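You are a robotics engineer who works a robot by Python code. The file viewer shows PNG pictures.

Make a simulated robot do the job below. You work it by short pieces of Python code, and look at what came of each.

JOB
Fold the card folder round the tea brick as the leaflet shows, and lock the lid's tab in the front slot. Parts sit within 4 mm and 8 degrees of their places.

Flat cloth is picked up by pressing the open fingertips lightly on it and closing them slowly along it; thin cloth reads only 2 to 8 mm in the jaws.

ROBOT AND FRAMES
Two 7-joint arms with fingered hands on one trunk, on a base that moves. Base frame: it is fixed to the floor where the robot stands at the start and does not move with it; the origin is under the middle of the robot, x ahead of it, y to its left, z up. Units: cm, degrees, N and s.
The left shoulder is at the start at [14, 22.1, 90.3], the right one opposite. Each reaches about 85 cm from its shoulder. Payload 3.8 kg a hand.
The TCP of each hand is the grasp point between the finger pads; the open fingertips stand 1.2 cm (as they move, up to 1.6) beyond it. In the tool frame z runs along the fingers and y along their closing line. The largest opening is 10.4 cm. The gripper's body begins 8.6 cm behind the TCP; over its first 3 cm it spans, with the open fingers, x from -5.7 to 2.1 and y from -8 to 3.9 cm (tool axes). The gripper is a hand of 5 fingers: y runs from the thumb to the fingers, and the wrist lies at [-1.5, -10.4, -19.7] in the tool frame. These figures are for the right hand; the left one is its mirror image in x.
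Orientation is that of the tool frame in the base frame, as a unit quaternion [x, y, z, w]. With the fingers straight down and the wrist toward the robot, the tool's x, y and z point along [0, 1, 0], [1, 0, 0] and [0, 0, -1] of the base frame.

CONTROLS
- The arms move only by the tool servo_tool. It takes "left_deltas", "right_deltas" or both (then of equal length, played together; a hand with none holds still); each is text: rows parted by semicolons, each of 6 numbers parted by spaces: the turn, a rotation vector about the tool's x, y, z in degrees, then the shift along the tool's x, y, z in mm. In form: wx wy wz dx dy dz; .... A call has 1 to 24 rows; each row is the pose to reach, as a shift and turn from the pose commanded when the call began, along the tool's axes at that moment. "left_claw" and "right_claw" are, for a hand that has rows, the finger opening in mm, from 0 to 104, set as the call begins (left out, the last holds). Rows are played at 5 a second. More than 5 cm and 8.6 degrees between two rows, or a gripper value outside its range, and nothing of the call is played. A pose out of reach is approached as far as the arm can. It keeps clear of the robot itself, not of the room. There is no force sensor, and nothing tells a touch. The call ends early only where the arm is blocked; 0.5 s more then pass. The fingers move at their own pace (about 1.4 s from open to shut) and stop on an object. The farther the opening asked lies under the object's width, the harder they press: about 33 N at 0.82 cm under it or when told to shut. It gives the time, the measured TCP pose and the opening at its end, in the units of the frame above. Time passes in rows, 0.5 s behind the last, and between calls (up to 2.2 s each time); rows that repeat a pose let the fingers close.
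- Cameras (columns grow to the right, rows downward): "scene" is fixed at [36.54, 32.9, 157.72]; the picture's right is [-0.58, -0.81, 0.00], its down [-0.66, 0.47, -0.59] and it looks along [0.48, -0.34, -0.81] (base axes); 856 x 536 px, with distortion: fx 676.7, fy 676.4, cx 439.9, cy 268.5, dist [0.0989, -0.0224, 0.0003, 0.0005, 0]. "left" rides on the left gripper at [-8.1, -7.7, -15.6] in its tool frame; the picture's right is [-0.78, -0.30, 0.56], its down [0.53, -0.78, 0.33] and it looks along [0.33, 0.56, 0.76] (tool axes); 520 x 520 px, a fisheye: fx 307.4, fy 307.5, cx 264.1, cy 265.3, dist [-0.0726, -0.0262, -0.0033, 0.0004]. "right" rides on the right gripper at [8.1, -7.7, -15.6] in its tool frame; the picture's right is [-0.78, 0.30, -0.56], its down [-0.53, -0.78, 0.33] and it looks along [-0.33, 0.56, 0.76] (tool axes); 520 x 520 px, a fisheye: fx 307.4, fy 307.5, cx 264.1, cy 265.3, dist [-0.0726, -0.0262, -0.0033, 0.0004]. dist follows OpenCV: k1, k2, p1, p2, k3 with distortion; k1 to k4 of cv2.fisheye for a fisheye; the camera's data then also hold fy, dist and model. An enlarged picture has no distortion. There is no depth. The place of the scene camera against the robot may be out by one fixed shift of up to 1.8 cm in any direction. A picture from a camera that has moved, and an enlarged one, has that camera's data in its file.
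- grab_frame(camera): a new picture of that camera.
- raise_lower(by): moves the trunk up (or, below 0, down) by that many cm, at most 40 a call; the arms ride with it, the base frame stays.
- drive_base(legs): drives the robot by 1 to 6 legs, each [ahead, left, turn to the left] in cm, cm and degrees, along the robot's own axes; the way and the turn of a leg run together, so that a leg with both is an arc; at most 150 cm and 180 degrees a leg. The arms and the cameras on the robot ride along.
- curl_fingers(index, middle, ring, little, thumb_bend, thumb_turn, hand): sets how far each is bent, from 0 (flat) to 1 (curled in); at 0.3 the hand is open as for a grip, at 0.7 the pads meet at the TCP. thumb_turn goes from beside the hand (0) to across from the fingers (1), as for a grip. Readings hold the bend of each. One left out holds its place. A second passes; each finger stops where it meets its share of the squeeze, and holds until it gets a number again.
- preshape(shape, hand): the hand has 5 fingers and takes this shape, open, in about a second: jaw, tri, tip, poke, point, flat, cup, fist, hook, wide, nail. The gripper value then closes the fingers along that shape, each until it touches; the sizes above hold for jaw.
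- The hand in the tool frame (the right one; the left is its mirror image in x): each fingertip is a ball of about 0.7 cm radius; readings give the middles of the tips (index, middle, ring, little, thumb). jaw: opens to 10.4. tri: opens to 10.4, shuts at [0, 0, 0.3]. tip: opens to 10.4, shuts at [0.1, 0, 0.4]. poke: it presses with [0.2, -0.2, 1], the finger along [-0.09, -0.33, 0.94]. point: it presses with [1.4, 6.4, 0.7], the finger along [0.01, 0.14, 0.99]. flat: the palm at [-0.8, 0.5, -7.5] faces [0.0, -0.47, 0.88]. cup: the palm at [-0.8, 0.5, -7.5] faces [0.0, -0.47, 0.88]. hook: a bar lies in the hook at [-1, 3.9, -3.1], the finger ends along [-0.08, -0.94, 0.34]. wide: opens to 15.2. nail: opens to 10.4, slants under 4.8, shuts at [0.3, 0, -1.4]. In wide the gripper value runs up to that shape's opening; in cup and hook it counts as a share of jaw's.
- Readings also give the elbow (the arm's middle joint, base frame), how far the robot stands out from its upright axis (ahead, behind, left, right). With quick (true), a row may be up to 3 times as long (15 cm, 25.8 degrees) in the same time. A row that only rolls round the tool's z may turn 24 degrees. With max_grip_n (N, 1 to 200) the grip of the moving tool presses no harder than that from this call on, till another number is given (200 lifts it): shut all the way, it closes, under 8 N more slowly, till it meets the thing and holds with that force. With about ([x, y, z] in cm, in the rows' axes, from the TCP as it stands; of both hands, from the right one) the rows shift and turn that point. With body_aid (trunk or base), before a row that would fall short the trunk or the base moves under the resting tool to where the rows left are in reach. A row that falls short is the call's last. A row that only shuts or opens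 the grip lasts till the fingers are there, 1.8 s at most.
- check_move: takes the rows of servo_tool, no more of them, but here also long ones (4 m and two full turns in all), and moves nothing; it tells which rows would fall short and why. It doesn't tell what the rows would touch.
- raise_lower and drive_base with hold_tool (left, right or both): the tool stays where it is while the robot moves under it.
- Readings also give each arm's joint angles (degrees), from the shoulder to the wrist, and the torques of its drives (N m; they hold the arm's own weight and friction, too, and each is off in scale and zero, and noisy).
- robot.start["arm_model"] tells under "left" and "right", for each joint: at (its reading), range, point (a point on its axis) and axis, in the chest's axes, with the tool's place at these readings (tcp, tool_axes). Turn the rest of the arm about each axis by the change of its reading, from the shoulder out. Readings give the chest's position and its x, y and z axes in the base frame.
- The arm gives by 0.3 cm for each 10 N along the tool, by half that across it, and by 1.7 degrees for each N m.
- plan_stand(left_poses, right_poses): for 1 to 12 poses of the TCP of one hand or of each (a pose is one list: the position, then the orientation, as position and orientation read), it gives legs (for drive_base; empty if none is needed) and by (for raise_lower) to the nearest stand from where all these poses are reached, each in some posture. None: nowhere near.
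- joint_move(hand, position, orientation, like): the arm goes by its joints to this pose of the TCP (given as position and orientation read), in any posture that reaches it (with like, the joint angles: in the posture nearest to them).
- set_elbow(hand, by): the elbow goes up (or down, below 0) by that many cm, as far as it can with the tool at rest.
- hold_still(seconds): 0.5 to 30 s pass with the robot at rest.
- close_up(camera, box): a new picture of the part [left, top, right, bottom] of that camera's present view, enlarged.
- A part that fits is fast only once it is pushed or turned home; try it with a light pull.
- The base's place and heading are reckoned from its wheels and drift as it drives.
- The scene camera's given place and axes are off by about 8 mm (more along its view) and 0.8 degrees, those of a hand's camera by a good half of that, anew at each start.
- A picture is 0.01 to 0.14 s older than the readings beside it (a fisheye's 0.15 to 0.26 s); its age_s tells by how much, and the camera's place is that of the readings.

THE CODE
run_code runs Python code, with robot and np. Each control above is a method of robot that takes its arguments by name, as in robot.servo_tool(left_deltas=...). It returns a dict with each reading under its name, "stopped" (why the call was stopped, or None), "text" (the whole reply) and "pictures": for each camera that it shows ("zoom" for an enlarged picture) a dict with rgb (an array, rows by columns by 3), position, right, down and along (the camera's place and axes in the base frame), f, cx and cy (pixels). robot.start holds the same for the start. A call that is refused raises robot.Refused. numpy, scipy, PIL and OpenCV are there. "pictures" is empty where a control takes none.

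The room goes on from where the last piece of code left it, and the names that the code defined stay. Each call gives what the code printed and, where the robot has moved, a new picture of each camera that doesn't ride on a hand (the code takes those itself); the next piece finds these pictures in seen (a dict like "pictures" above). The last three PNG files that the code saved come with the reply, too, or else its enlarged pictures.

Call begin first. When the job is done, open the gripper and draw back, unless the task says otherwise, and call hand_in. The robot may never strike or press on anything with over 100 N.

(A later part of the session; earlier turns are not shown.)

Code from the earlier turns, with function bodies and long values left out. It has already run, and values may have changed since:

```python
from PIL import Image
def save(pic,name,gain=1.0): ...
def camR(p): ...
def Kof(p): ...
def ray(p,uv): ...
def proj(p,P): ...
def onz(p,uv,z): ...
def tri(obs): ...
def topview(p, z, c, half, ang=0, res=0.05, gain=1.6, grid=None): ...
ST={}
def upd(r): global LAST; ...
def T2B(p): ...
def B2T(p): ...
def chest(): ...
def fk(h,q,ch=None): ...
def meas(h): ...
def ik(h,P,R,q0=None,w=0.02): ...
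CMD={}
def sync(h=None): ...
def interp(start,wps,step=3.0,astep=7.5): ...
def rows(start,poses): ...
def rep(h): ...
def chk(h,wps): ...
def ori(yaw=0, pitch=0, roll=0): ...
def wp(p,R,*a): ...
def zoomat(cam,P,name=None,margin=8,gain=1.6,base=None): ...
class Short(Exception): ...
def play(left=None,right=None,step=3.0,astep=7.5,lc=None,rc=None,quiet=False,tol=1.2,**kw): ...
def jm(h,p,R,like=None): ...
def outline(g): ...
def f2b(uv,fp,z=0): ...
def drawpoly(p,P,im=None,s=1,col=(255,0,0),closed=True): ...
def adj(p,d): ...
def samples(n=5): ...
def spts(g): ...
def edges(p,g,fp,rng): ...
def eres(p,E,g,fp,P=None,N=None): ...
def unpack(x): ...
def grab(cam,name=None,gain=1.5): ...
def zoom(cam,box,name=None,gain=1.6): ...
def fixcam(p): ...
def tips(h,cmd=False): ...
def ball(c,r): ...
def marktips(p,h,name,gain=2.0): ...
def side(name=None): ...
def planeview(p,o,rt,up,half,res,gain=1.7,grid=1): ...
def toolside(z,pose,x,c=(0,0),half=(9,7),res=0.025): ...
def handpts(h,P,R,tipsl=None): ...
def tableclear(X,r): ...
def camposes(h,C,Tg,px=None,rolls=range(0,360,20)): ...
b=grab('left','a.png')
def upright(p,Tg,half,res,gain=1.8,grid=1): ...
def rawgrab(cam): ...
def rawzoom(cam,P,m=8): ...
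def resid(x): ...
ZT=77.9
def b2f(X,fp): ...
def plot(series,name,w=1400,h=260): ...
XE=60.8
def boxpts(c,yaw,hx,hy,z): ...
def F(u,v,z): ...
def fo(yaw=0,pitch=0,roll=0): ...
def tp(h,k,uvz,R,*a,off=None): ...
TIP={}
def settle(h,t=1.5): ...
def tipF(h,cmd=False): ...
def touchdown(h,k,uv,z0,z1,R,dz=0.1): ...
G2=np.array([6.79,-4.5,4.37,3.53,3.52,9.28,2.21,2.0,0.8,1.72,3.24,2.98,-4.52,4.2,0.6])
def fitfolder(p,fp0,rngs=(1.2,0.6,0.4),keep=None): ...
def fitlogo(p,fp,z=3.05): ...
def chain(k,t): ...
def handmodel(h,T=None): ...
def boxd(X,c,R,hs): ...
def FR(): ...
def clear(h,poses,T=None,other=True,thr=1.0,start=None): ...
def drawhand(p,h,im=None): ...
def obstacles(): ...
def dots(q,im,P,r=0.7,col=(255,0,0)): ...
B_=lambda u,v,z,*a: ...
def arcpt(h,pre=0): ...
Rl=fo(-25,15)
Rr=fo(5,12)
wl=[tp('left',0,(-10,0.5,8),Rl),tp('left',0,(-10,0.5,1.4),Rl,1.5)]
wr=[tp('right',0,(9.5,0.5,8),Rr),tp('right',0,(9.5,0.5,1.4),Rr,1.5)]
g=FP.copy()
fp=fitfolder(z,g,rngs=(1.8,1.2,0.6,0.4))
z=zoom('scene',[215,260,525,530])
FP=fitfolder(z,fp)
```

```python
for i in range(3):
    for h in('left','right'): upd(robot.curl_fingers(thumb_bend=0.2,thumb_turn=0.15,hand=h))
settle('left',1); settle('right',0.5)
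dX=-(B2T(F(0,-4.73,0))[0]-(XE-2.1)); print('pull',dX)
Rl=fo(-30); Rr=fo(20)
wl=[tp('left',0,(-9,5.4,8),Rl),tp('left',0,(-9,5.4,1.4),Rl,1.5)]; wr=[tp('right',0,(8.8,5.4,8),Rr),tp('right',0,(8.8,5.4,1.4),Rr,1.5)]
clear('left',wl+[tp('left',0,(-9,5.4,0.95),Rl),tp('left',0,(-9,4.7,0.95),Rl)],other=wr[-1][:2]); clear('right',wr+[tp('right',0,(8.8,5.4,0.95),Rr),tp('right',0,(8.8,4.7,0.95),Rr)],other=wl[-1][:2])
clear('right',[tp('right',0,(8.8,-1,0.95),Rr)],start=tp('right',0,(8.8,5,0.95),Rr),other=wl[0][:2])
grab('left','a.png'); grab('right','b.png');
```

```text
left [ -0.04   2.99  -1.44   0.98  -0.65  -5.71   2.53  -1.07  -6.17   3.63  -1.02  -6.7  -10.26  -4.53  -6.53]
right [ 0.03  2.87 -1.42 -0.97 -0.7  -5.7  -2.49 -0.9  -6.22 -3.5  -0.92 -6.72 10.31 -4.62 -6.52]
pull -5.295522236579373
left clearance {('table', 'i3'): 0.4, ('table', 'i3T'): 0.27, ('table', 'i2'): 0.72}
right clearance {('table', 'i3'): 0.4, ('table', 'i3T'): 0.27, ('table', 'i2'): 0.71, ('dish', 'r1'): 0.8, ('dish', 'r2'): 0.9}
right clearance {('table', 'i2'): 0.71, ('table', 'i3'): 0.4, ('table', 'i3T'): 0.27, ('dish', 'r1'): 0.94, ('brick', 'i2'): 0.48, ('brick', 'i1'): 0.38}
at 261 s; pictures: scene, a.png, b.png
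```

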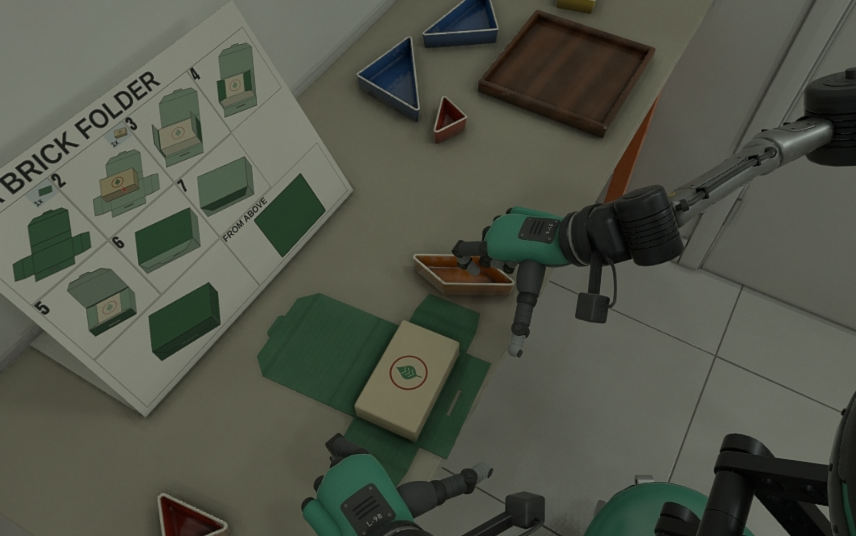

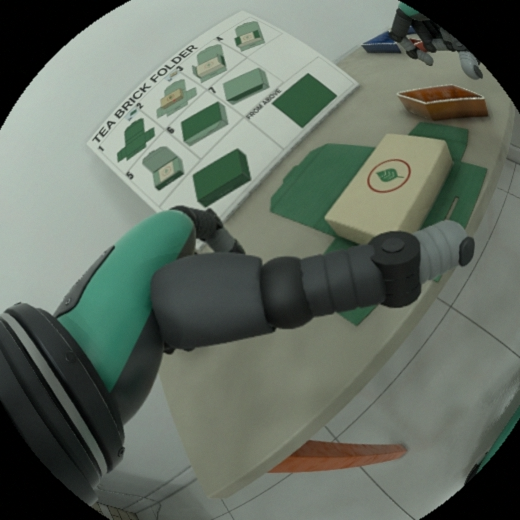

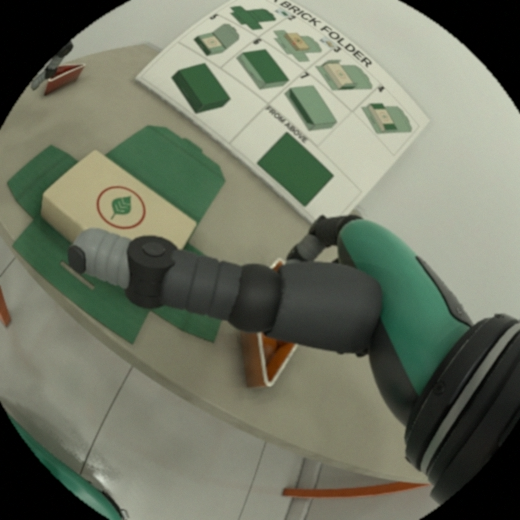

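```python
play(left=wl,right=wr)
touchdown('left',0,(-9,5.4),1.1,0.8,Rl); touchdown('right',0,(8.8,5.4),1.1,0.8,Rr)
```

```text
left T [70.7  -6.35 77.95] err [ 0.03 -0.06  0.09] rot [0.11 0.04 0.07] open 12.13 q [ 35.  37. -39. 102.  36. -63.  15.]
right T [ 72.27 -26.63  77.84] err [ 0.06 -0.06 -0.04] rot [ 0.08  0.24 -0.01] open 12.12 q [ 55.  36. -65.  96.  38. -58.  33.]
1.1 [-8.98  5.4   1.05] 1.06 [0. 0. 0.] [12.58, 1.69, 6.05, 5.83, -0.15, 0.79]
1.0 [-8.97  5.41  1.05] 1.06 [0. 0. 0.] [12.67, 2.07, 5.93, 5.75, -0.14, 0.81]
0.9 [-8.93  5.48  0.86] 0.97 [0. 0. 0.] [12.05, 1.71, 5.84, 5.47, -0.12, 0.75]
0.8 [-8.96  5.47  0.82] 0.92 [0. 0. 0.] [11.01, 2.8, 5.44, 5.01, -0.1, 0.48]
1.1 [8.76 5.46 1.  ] 1.06 [0. 0. 0.] [12.87, 0.04, 8.63, 3.64, -0.28, 0.42]
1.0 [8.82 5.49 0.99] 1.02 [0. 0. 0.] [12.43, -0.42, 8.42, 3.73, -0.42, 0.42]
0.9 [8.88 5.38 0.81] 0.94 [0. 0. 0.] [12.7, -0.59, 8.06, 3.68, -0.29, 0.33]
0.8 [8.88 5.4  0.77] 0.83 [0. 0. 0.] [11.85, -0.47, 7.89, 3.31, -0.28, 0.28]
at 266 s; pictures: scene
```

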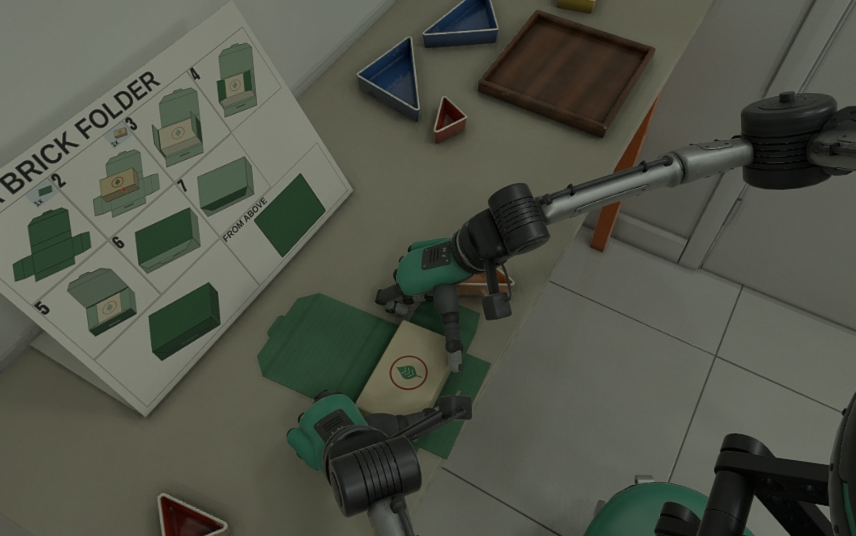

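```python
FP0_=FP.copy(); FPt=FP.copy(); FPt[:2]=T2B([63.6,-16.6,0])[:2]; FPt[2]=24.1-1.0
def pull(s0,s1,n):
    L=[];Rr_=[]
    for s in np.linspace(s0,s1,n+1)[1:]:
        fp=FP0_+(FPt-FP0_)*s
        L.append((f2b([-9,4.7],fp,0.86)[0]-Rl@TIP['left'][0],Rl)); Rr_.append((f2b([8.8,4.7],fp,0.84)[0]-Rr@TIP['right'][0],Rr))
    play(left=L,right=Rr_); upd(robot.hold_still(seconds=0.5)); return fp
play(left=[tp('left',0,(-9,4.75,0.86),Rl,0.2)],right=[tp('right',0,(8.8,4.75,0.84),Rr,0.2)],quiet=True)
g=pull(0,0.5,12)
z=zoom('scene',[215,260,525,530]); fp=fitfolder(z,g); c=fitlogo(z,fp); print(B2T([g[0],g[1],0]),g[2]-24.1)
```

```text
left T [67.92 -6.44 77.36] err [ 0.05 -0.09  0.04] rot [0.11 0.04 0.07] open 12.16 q [ 30.  40. -39. 108.  34. -63.  18.]
right T [ 68.51 -26.7   77.37] err [-0.03 -0.02  0.05] rot [ 0.16  0.16 -0.01] open 12.16 q [ 52.  40. -66. 104.  34. -59.  38.]
folder fit 44 0.017 T [ 66.29 -16.97] 2.06
logo [-0.02  0.18  2.19] 6869
[ 66.15 -16.81   0.  ] 1.845830349306361
at 271 s; pictures: scene, 501_zoom.png
```

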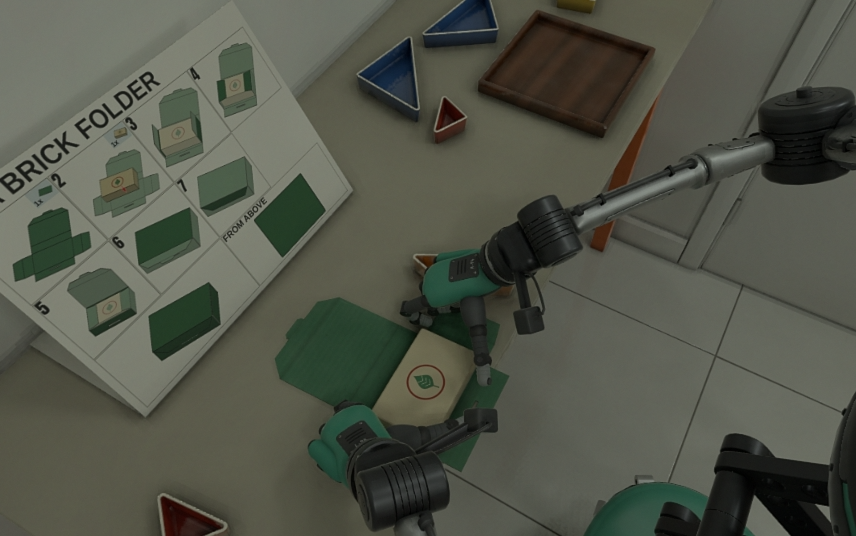

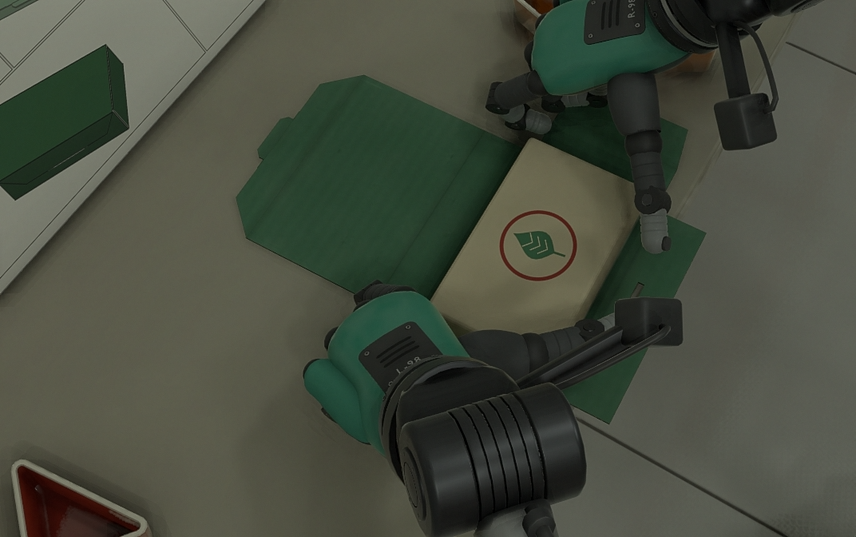

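```python
g=pull(0.5,1.0,12)
FP=g.copy()
play(left=[tp('left',0,(-9.2,5.4,1.3),Rl,0.4),tp('left',0,(-10,5.6,8),Rl),wp((58,4,92),Rl)],right=[tp('right',0,(9,5.4,1.3),Rr,0.4),tp('right',0,(9.5,5.6,8),Rr),wp((58,-36,92),Rr)])
z=zoom('scene',[250,280,560,535]); FP=fitfolder(z,g,keep=lambda P:P[:,1]>-2); c=fitlogo(z,FP)
Image.fromarray(topview(z,ZT+0.1,F(0,0,0),(18,11),FP[2],0.028,gain=1.8,grid=1)).save('a.png')
for h in('left','right'): upd(robot.preshape(shape='point',hand=h))
settle('left',3); settle('right',0.5)
```

```text
left T [65.92 -6.36 77.31] err [ 0.15  0.01 -0.01] rot [ 0.04 -0.11  0.07] open 12.17 q [ 27.  42. -38. 112.  33. -64.  20.]
right T [ 65.61 -26.99  77.39] err [ 0.06 -0.29  0.07] rot [ 0.16  0.16 -0.01] open 12.18 q [ 49.  43. -66. 110.  31. -61.  42.]
left T [57.99  3.92 91.95] err [-0.01 -0.08 -0.05] rot [0.11 0.04 0.07] open 12.17 q [ -0.  77.   5. 137.  65. -62.  22.]
right T [ 58.12 -36.04  92.01] err [ 0.12 -0.04  0.01] rot [ 0.16  0.16 -0.01] open 12.13 q [ 53.  73. -51. 139.  56. -67.  40.]
folder fit 50 0.025 T [ 63.8  -16.88] -0.79
logo [-0.02  0.17  2.19] 6915
left [-1.31  6.27  0.    1.03 -0.7  -5.88  2.52 -0.98 -6.36  3.73 -0.95 -6.65 -1.78  3.1  -2.61]
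right [ 1.43  6.21  0.   -1.   -0.64 -5.71 -2.5  -1.   -6.32 -3.68 -0.92 -6.65  1.78  3.13 -2.63]
at 284 s; pictures: scene, a.png
```

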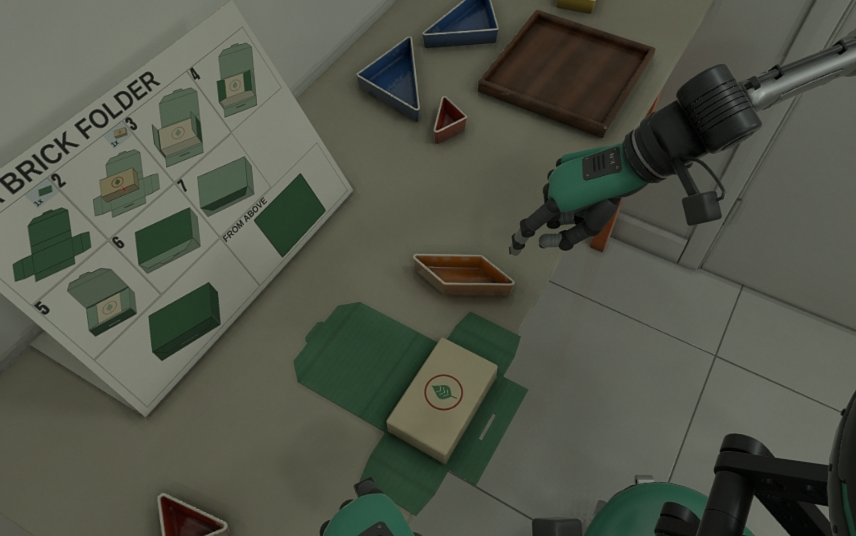

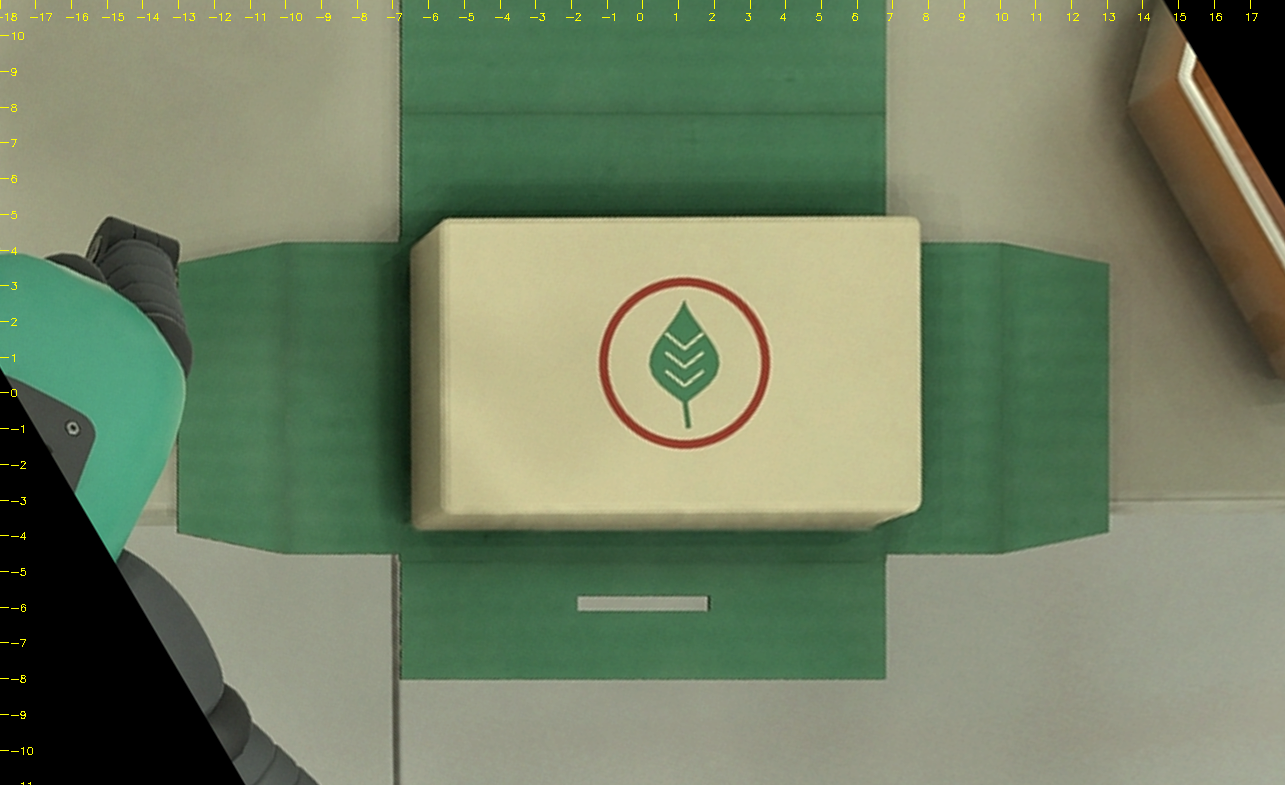

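```python
for i in range(4):
    upd(robot.curl_fingers(index=0,hand='left')); upd(robot.hold_still(seconds=0.5)); print(ST['left_bend'],ST['left_fingertips'][0])
settle('left',1); c=chain(0,TIP['left'][0]*[-1,1,1]); print(c)
XE=B2T(F(0,-3.1,0))[0]; print(XE)
for yaw,pitch in((0,40),(-15,40),(-30,40),(-20,30)):
    R=fo(yaw,pitch); P=tp('left',0,(-9.4,-4.2,-1.3),R)[0]; q,e=ik('left',P,R); pts_=fk('left',q)[2]; print(yaw,pitch,np.round(q),round(e,2),'elbow',B2T(pts_[3]),'wrist',B2T(pts_[5]))
    chk('left',[(P,R)])
```

```text
[0.0, 1.0, 1.0, 1.0, 0.99, 0.87] [-1.16, 9.82, -2.61]
[0.0, 1.0, 1.0, 1.0, 0.99, 0.87] [-1.16, 9.82, -2.61]
[0.0, 1.0, 1.0, 1.0, 0.99, 0.87] [-1.16, 9.82, -2.61]
[0.0, 1.0, 1.0, 1.0, 0.99, 0.87] [-1.16, 9.82, -2.61]
left [-1.16  9.82 -2.61  1.03 -0.7  -5.88  2.52 -0.98 -6.36  3.73 -0.95 -6.65 -1.78  3.1  -2.61]
[[ 0.9   3.9  -8.3 ]
 [ 1.06  8.03 -6.52]
 [ 1.12  9.54 -4.34]
 [ 1.16  9.82 -2.61]]
60.69636486125018
0 40 [ -3.  44. -58. 110. -76. -59. 110.] 0.0 elbow [19.12 20.81 92.51] wrist [33.24 -4.4  76.69]
left hand would fall short: row 1 (row 1: the arm would meet the robot's body; short by 1.9 cm and 3.0 degrees; the last pose is in reach with the trunk moved by -5.0 cm; with body_aid the robot looks for a place from which the rows are in reach)
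left fingertips at the last pose, as now bent (base frame): [[57.5, 17.6, 76.6], [47.4, 15.6, 72.3], [46.3, 16.8, 72.4], [45.6, 17.8, 72.8], [53.0, 15.0, 72.3]]
-15 40 [ -1.  55. -57. 110. -84. -44. 122.] 0.01 elbow [20.61 24.7  96.2 ] wrist [34.92  2.35 76.69]
every row is in reach
left fingertips at the last pose, as now bent (base frame): [[57.5, 17.6, 76.6], [47.2, 18.3, 72.3], [46.5, 19.7, 72.4], [46.0, 20.9, 72.8], [52.5, 16.2, 72.3]]
-30 40 [-20.  45. -25. 106.  33.  16.  -7.] 0.0 elbow [14.57 22.23 94.89] wrist [38.3   8.44 76.69]
every row is in reach
left fingertips at the last pose, as now bent (base frame): [[57.5, 17.6, 76.6], [47.8, 21.0, 72.3], [47.4, 22.5, 72.4], [47.3, 23.7, 72.8], [52.3, 17.6, 72.3]]
-20 30 [-33.  24.  -9. 119.  23.  -8. -10.] 0.0 elbow [ 6.94 13.95 92.8 ] wrist [36.26  4.33 81.29]
every row is in reach
left fingertips at the last pose, as now bent (base frame): [[57.5, 17.6, 76.6], [46.7, 19.2, 74.1], [46.1, 20.6, 74.4], [45.9, 21.8, 74.7], [51.7, 16.7, 73.3]]
at 290 s; pictures: scene
```

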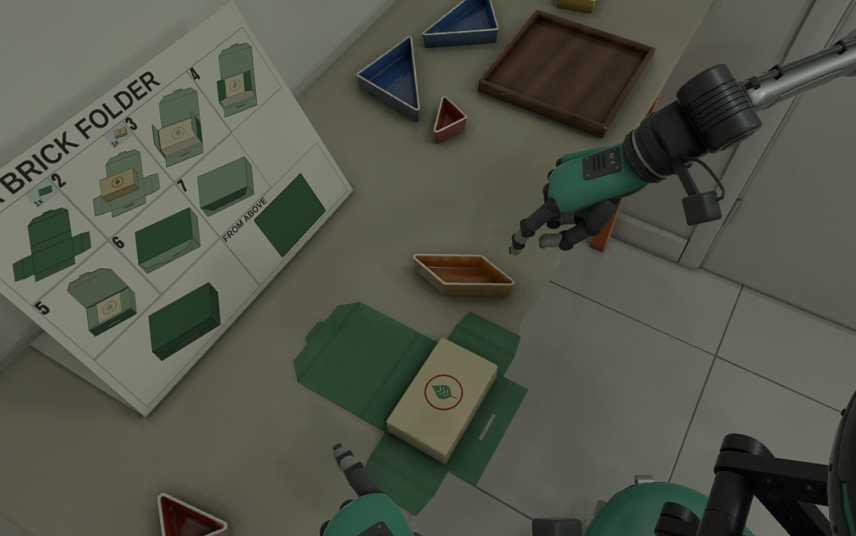

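```python
for i in range(2): upd(robot.curl_fingers(thumb_bend=1,thumb_turn=1,hand='left'))
settle('left',1)
Rl=fo(-20,38); Rr=fo(55,5)
wl=[tp('left',0,(-13,-8,8),Rl),tp('left',0,(-10.5,-6.5,-1.4),Rl)]; wr=[tp('right',0,(2.5,2,9),Rr),tp('right',0,(2.5,2,4.4),Rr,1.5)]
clear('left',wl,other=wr[-1][:2]); clear('right',wr,other=wl[-1][:2])
play(left=wl,right=wr,step=2,astep=5); upd(robot.hold_still(seconds=0.6))
b=grab('left','a.png'); z=zoomat('left',ball(F(-9,-4.5,0.5),5),base=b); q=upright(z,F(-9,-4.5,0.5),(6,4.5),0.0125); dots(q,q['rgb'],tips('left',True)[0]); drawpoly(q,f2b(outline(G2),FP,0.15),q['rgb'],col=(255,255,0)); Image.fromarray(q['rgb']).save('b.png')
z=zoomat('scene',ball(F(-10,-8,0),7)); Image.fromarray(drawhand(z,'left')).save('c.png')
```

```text
left [-1.16  9.82 -2.61  1.03 -0.7  -5.88  2.52 -0.98 -6.36  3.73 -0.95 -6.65 -1.06  3.63 -3.37]
left clearance {}
right clearance {('brick', 'i3T'): 0.67}
Traceback (most recent call last):
  File "code49", line 7, in <module>
    play(left=wl,right=wr,step=2,astep=5); upd(robot.hold_still(seconds=0.6))
    ~~~~^^^^^^^^^^^^^^^^^^^^^^^^^^^^^^^^^
  File "code12", line 14, in play
    if 'every row is in reach' not in t: raise Short(t)
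                                         ^^^^^^^^^^^^^^
Short: left hand would fall short: row 3, 4, 5, 6, 7 (row 3: joint 4 at its end (1 is at the shoulder); short by 0.7 cm and 2.0 degrees; another posture of the arm reaches the last pose; with body_aid the robot looks for a place from which the rows are in reach)
left fingertips at the last pose, as now bent (base frame): [[55.0, 17.7, 76.5], [44.6, 19.3, 72.5], [44.0, 20.8, 72.7], [43.7, 21.9, 73.0], [49.6, 17.5, 73.3]]
right fingertips at the last pose, as now bent (base frame): [[68.0, 9.1, 82.3], [68.9, 1.4, 87.4], [70.3, 0.8, 87.9], [71.4, 0.5, 88.3], [66.9, 6.0, 84.6]]
at 293 s; pictures: scene
```

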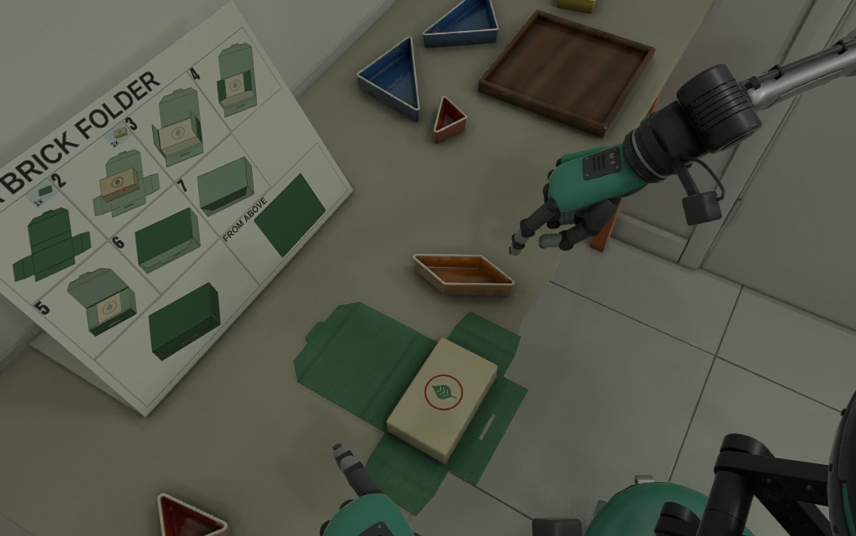

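```python
b0=np.array(ST['robot x, y, heading'])
r=upd(robot.drive_base(legs=[[-9,0,0]])); print(b0,ST['robot x, y, heading'])
jm('left',(60,-2,92),fo(-35,10),like=ST['left_joint angles']); jm('right',(60,-32,92),fo(35,10),like=ST['right_joint angles'])
res=[]
for pl,pr in(((62,-2,90),(62,-32,90)),((66,-4,94),(66,-30,94)),((58,-4,88),(58,-30,88))):
    play(left=[wp(pl,fo(-35,10))],right=[wp(pr,fo(35,10))]); upd(robot.hold_still(seconds=0.6))
    for h in('left','right'): res.append(fitfolder(grab(h),FP,keep=lambda P:P[:,1]>-2.5))
z=zoom('scene',[250,280,560,535]); fs=fitfolder(z,FP,keep=lambda P:P[:,1]>-2)
print(np.mean(res,0)-fs, np.std(res,0))
```

```text
[ 23.63 -11.08  24.1 ] [15.43, -14.71, 23.8]
left T [59.94 -1.95 91.91] err [-0.06  0.05 -0.09] rot [-0.11  0.22  0.1 ] open 4.72 q [ 32.  50. -22. 117.  59. -66.   2.]
right T [ 59.89 -31.97  92.04] err [-0.11  0.03  0.04] rot [-0.17  0.12 -0.13] open 9.62 q [ 56.  56. -53. 118.  55. -57.  22.]
left T [62.12 -1.98 89.99] err [ 0.12  0.02 -0.01] rot [-0.11  0.22  0.1 ] open 4.72 q [ 34.  47. -24. 112.  58. -64.  -1.]
right T [ 62.07 -31.85  89.98] err [ 0.07  0.15 -0.02] rot [-0.16 -0.05 -0.03] open 9.62 q [ 56.  54. -54. 113.  54. -54.  19.]
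folder fit 55 0.027 T [ 63.89 -16.95] -1.07
folder fit 53 0.032 T [ 63.98 -16.78] -0.81
left T [66.   -3.86 93.99] err [-0.    0.14 -0.01] rot [ 0.09 -0.08  0.13] open 4.73 q [ 46.  40. -28. 104.  57. -70.  -2.]
right T [ 66.11 -29.98  94.01] err [0.11 0.02 0.01] rot [-0.15 -0.21 -0.03] open 9.62 q [ 64.  45. -54. 104.  57. -60.  16.]
folder fit 55 0.026 T [ 63.83 -17.01] -0.89
folder fit 57 0.035 T [ 63.85 -16.81] -0.84
left T [58.06 -4.07 87.94] err [ 0.06 -0.07 -0.06] rot [ 0.15 -0.31  0.06] open 4.73 q [ 26.  50. -24. 120.  52. -61.   5.]
right T [ 57.97 -29.93  88.03] err [-0.03  0.07  0.03] rot [-0.05 -0.27 -0.14] open 9.62 q [ 50.  55. -54. 121.  45. -54.  27.]
folder fit 45 0.018 T [ 63.8  -16.98] -1.0
folder fit 36 0.029 T [ 64.   -16.81] -0.71
folder fit 53 0.026 T [ 63.8  -16.88] -0.78
[ 0.09  0.03 -0.11 -0.  ] [0.05 0.11 0.12 0.  ]
at 304 s; pictures: scene, 551_zoom.png
```

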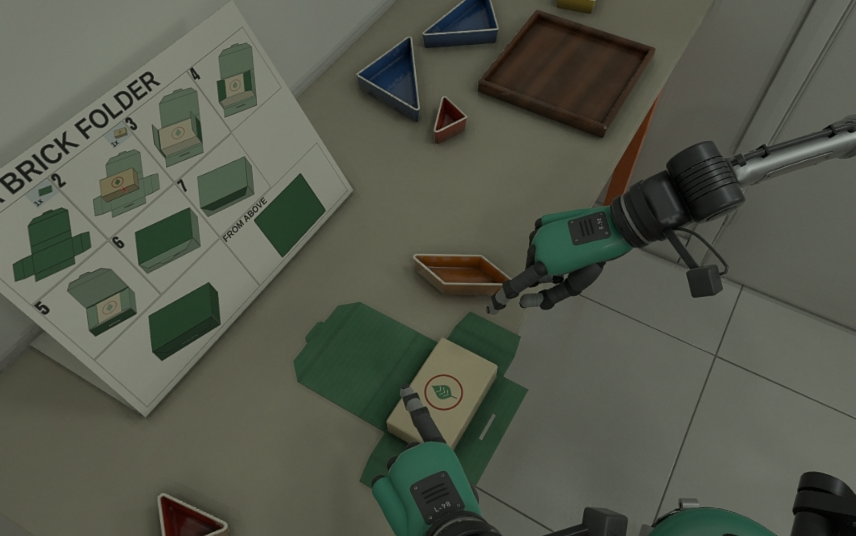

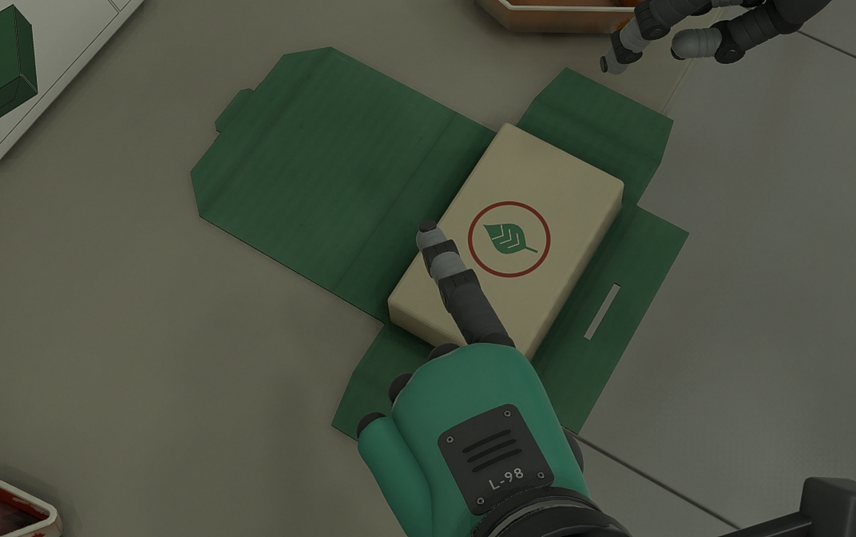

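```python
FP=np.mean(res,0); XE=B2T(F(0,-3.1,0))[0]; settle('left',0.5); settle('right',0.5)
Rl=fo(-20,38); Rr=fo(55,5)
wl=[tp('left',0,(-13,-8,8),Rl),tp('left',0,(-10.5,-6.5,-1.4),Rl)]; wr=[tp('right',0,(2.5,2,9),Rr),tp('right',0,(2.5,2,4.4),Rr,1.5)]
clear('left',wl,other=wr[-1][:2]); clear('right',wr,other=wl[-1][:2])
play(left=wl,step=2,astep=5); play(right=wr,step=2,astep=5); upd(robot.hold_still(seconds=0.6))
b=grab('left','a.png'); z=zoomat('left',ball(F(-9,-4.5,0.5),5),base=b); q=upright(z,F(-9,-4.5,0.5),(6,4.5),0.0125); dots(q,q['rgb'],tips('left',True)[0]); drawpoly(q,f2b(outline(G2),FP,0.15),q['rgb'],col=(255,255,0)); Image.fromarray(q['rgb']).save('b.png')
z=zoomat('scene',ball(F(-10,-8,0),7)); Image.fromarray(drawhand(z,'left')).save('c.png')
```

```text
left [-1.16  9.82 -2.61  1.03 -0.7  -5.88  2.52 -0.98 -6.36  3.73 -0.95 -6.65 -1.06  3.63 -3.37]
right [ 1.43  6.21  0.   -1.   -0.64 -5.71 -2.5  -1.   -6.32 -3.68 -0.92 -6.65  1.74  3.14 -2.7 ]
left clearance {}
right clearance {('brick', 'i3T'): 0.67}
left T [52.12 -3.04 68.21] err [-0.12 -0.02 -0.19] rot [ 0.2  -0.05 -0.32] open 4.73 q [-16.  29. -15. 104.  12.   3.   7.]
right T [ 63.41 -25.41  81.78] err [ 0.03 -0.14  0.02] rot [ 0.15  0.11 -0.04] open 9.62 q [ 58.  38. -62.  92.  67. -51. -10.]
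at 311 s; pictures: scene, a.png, b.png, c.png
```

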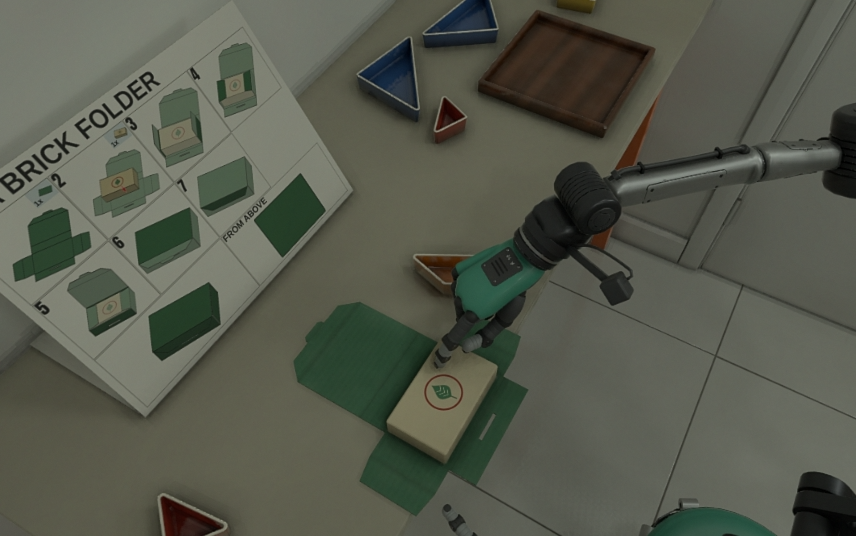

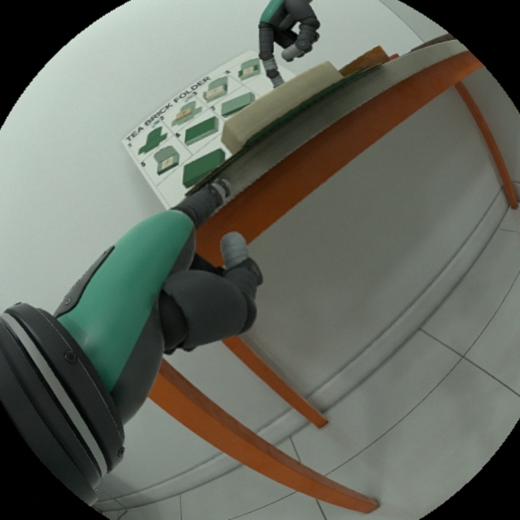

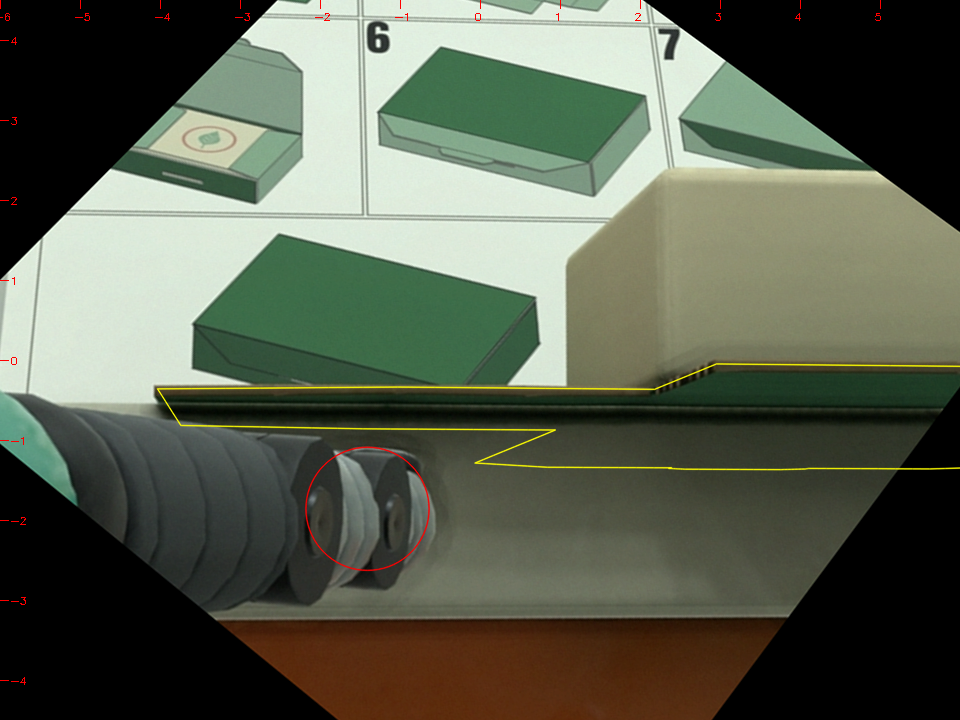

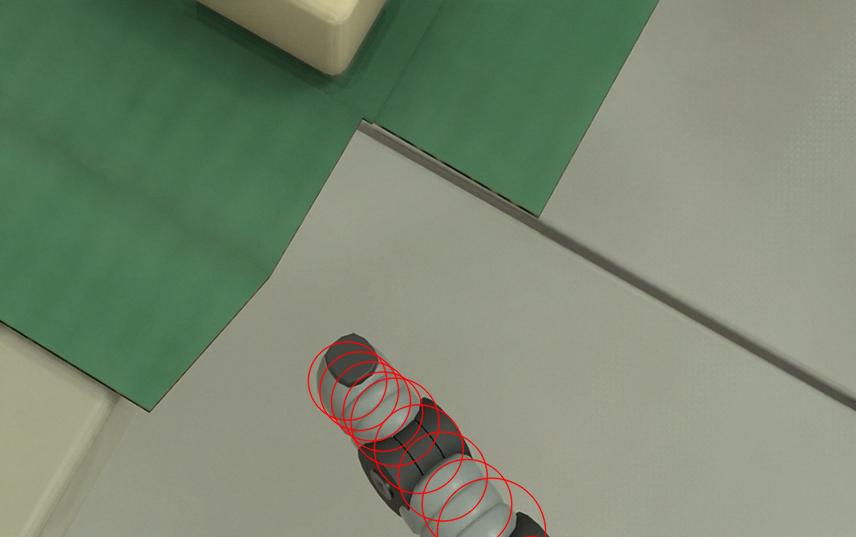

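```python
upd(robot.set_elbow(hand='left',by=6)); rep('left')
touchdown('right',0,(2.5,2),4.1,3.7,Rr)
play(left=[tp('left',0,(-9.5,-4.12,-1.3),Rl,0.7)]); print(np.array(ST['left_fingertips'][0])-TIP['left'][0])
def front(cam,Tg,half=(6,4.5),res=0.0125,name=None,gain=1.8):
    z=zoomat(cam,ball(Tg,max(half)*0.95)); q=upright(z,Tg,half,res,gain)
    if name: Image.fromarray(q['rgb']).save(name)
    return q
play(left=[tp('left',0,(-9.5,-4.12,0.4),Rl,0.25),tp('left',0,(-9.45,-3.6,0.95),Rl,0.25)]); upd(robot.hold_still(seconds=0.5))
q=front('left',F(-9,-4.5,2),name='a.png'); print(tipF('left')[0],np.array(ST['left_fingertips'][0])-TIP['left'][0])
```

```text
left T [52.2  -2.95 68.28] err [-0.04  0.07 -0.12] rot [ 0.17  0.21 -0.19] open 4.73 q [  4.  53. -49. 103.  96.  27. -54.]
4.1 [2.61 2.02 4.32] 4.08 [0. 0. 0.] [13.61, -0.37, 8.82, 3.61, -0.02, 0.56]
4.0 [2.43 2.07 3.95] 3.91 [0. 0. 0.] [14.6, -0.05, 9.43, 3.48, 0.08, 0.43]
3.9 [2.46 2.11 3.97] 4.04 [0. 0. 0.] [13.44, -0.39, 8.58, 3.48, -0.06, 0.56]
3.8 [2.56 2.13 3.87] 3.89 [0. 0. 0.] [13.23, -0.21, 8.78, 3.5, 0.08, 0.54]
3.7 [2.43 2.26 3.79] 3.78 [-0.04  0.12 -0.04] [12.77, 0.66, 8.55, 3.81, 0.02, 0.41]
left T [54.48 -4.07 68.43] err [-0.13 -0.01 -0.07] rot [ 0.2   0.22 -0.27] open 4.73 q [  7.  50. -49. 100. 100.  24. -58.]
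[0. 0. 0.]
left T [55.03 -4.26 70.64] err [-0.1  -0.14 -0.11] rot [-0.04 -0.23 -0.11] open 4.68 q [  7.  51. -48. 104. 107.  24. -64.]
[-9.5  -3.6   1.48] [-0.09  0.3  -0.53]
at 320 s; pictures: scene, a.png
```

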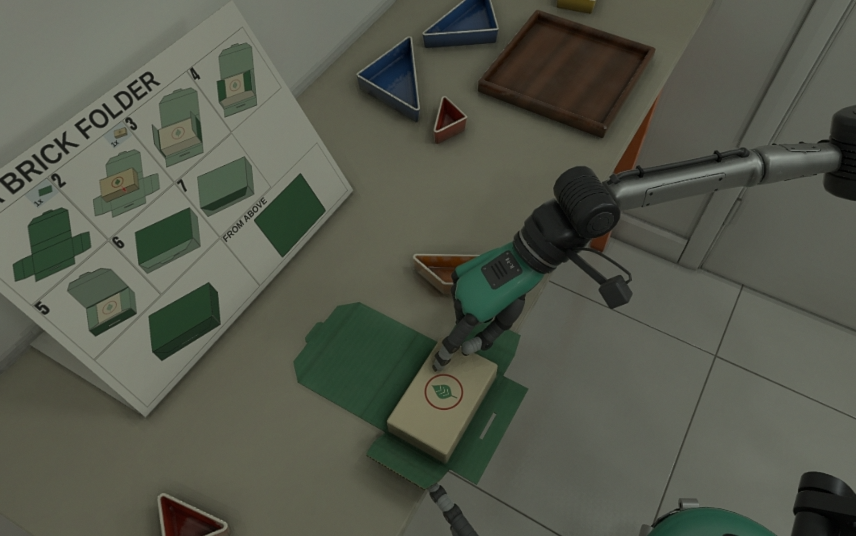

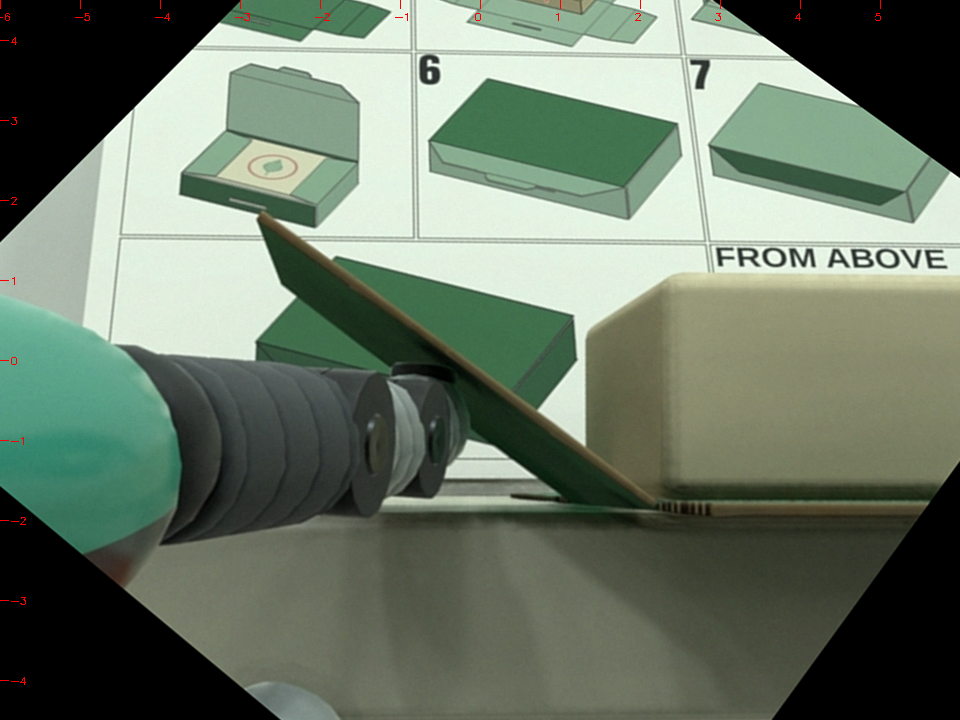

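```python
def wallpt(th,sgn,v=-2.6,L=2.6,r=0.75):
    t=np.radians(th); return (sgn*(6.78+L*np.cos(t)+r*np.sin(t)),v,0.075+L*np.sin(t)-r*np.cos(t))
play(left=[tp('left',0,wallpt(42,-1),Rl,0.3)]+[tp('left',0,wallpt(a,-1),Rl) for a in np.arange(47,93,5)]); upd(robot.hold_still(seconds=0.5))
def profile(cam,u,z,v=-4.5,half=(5,4.5),res=0.0125,gain=1.8):
    zz=zoomat(cam,ball(F(u,v,z),max(half)*1.05)); return planeview(zz,F(u,v,z),FR()[:,0],np.array([0,0,1.]),half,res,gain)
a=profile('left',-7,4)
play(left=[tp('left',0,wallpt(96,-1),Rl)]); upd(robot.hold_still(seconds=1)); b=profile('left',-7,4)
Image.fromarray(np.hstack([a,b])).save('a.png')
play(left=[tp('left',0,(-10.5,-3,2.2),Rl,0.4)]); upd(robot.hold_still(seconds=1)); Image.fromarray(profile('left',-7,4)).save('b.png')
```

```text
left T [56.06 -6.15 72.52] err [-0.04 -0.    0.02] rot [-0.18  0.19  0.22] open 5.18 q [ 11.  51. -50. 107. 118.  26. -75.]
left T [56.08 -6.33 72.38] err [-0.01 -0.01 -0.16] rot [-0.13  0.17  0.06] open 5.31 q [ 11.  50. -50. 107. 119.  26. -75.]
left T [55.68 -3.16 72.01] err [-0.06 -0.09  0.01] rot [-0.14  0.28 -0.04] open 4.56 q [  8.  54. -47. 106. 111.  24. -66.]
at 331 s; pictures: scene, a.png, b.png
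```

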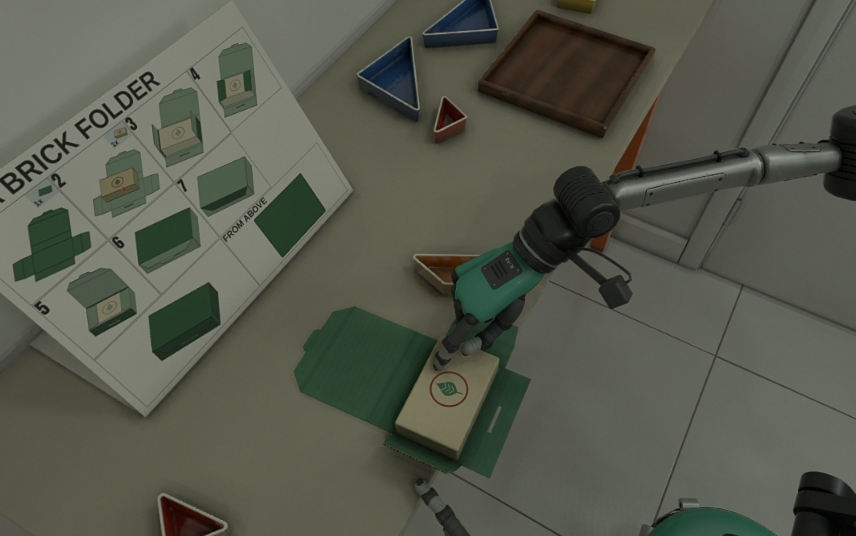

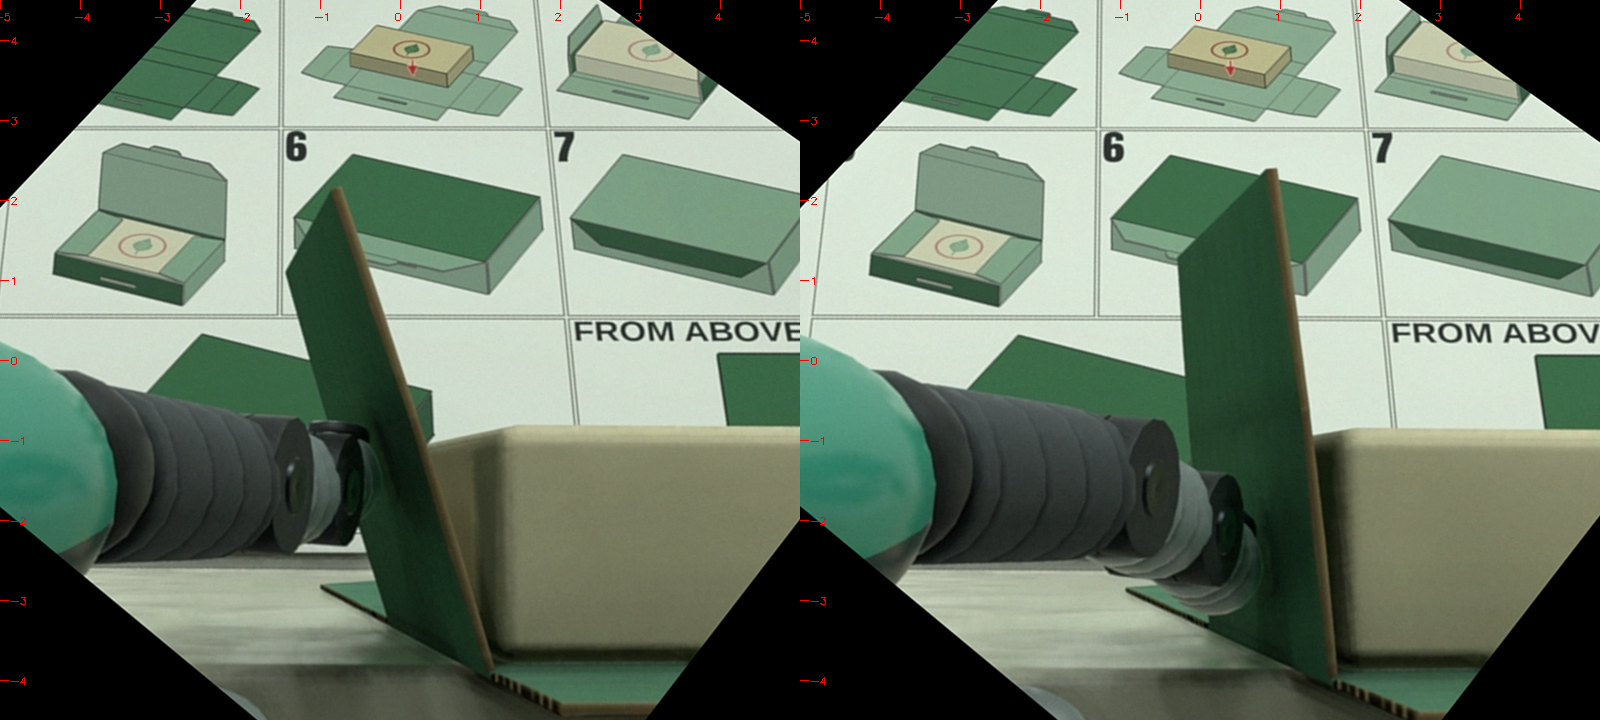

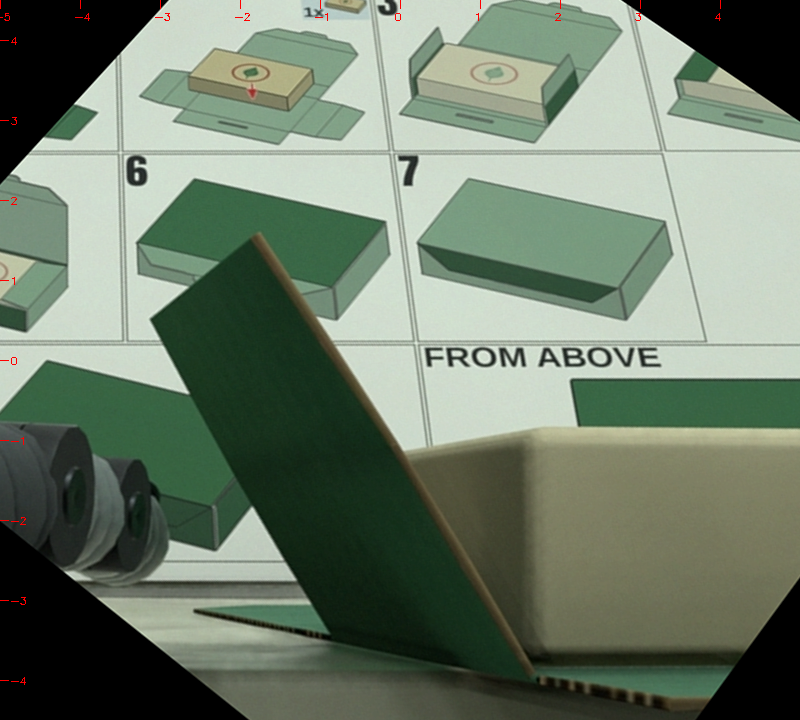

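```python
print(ST['left_bend'],ST['left_fingertips'][0],ST['right_fingertips'][0])
z=zoom('scene',[250,280,560,535]); g=FP.copy(); g[:2]=F(0.7,0,0)[:2]; g[2]+=3; fp=fitfolder(z,g,rngs=(1.5,1,0.6,0.4),keep=lambda P:(P[:,1]>4.5)|((P[:,0]>6.9)&(P[:,1]>-3))); c=fitlogo(z,fp)
Image.fromarray(topview(z,ZT+0.1,f2b([0,2],fp)[0],(16,12),fp[2],0.028,gain=1.8,grid=1)).save('a.png')
```

```text
[0.0, 1.0, 1.0, 1.0, 1.0, 0.93] [-1.12, 9.57, -2.36] [1.48, 6.37, 0.03]
folder fit 39 0.031 T [ 63.43 -17.59] 4.75
logo [-0.04  0.19  2.19] 6966
at 331 s; pictures: a.png
```

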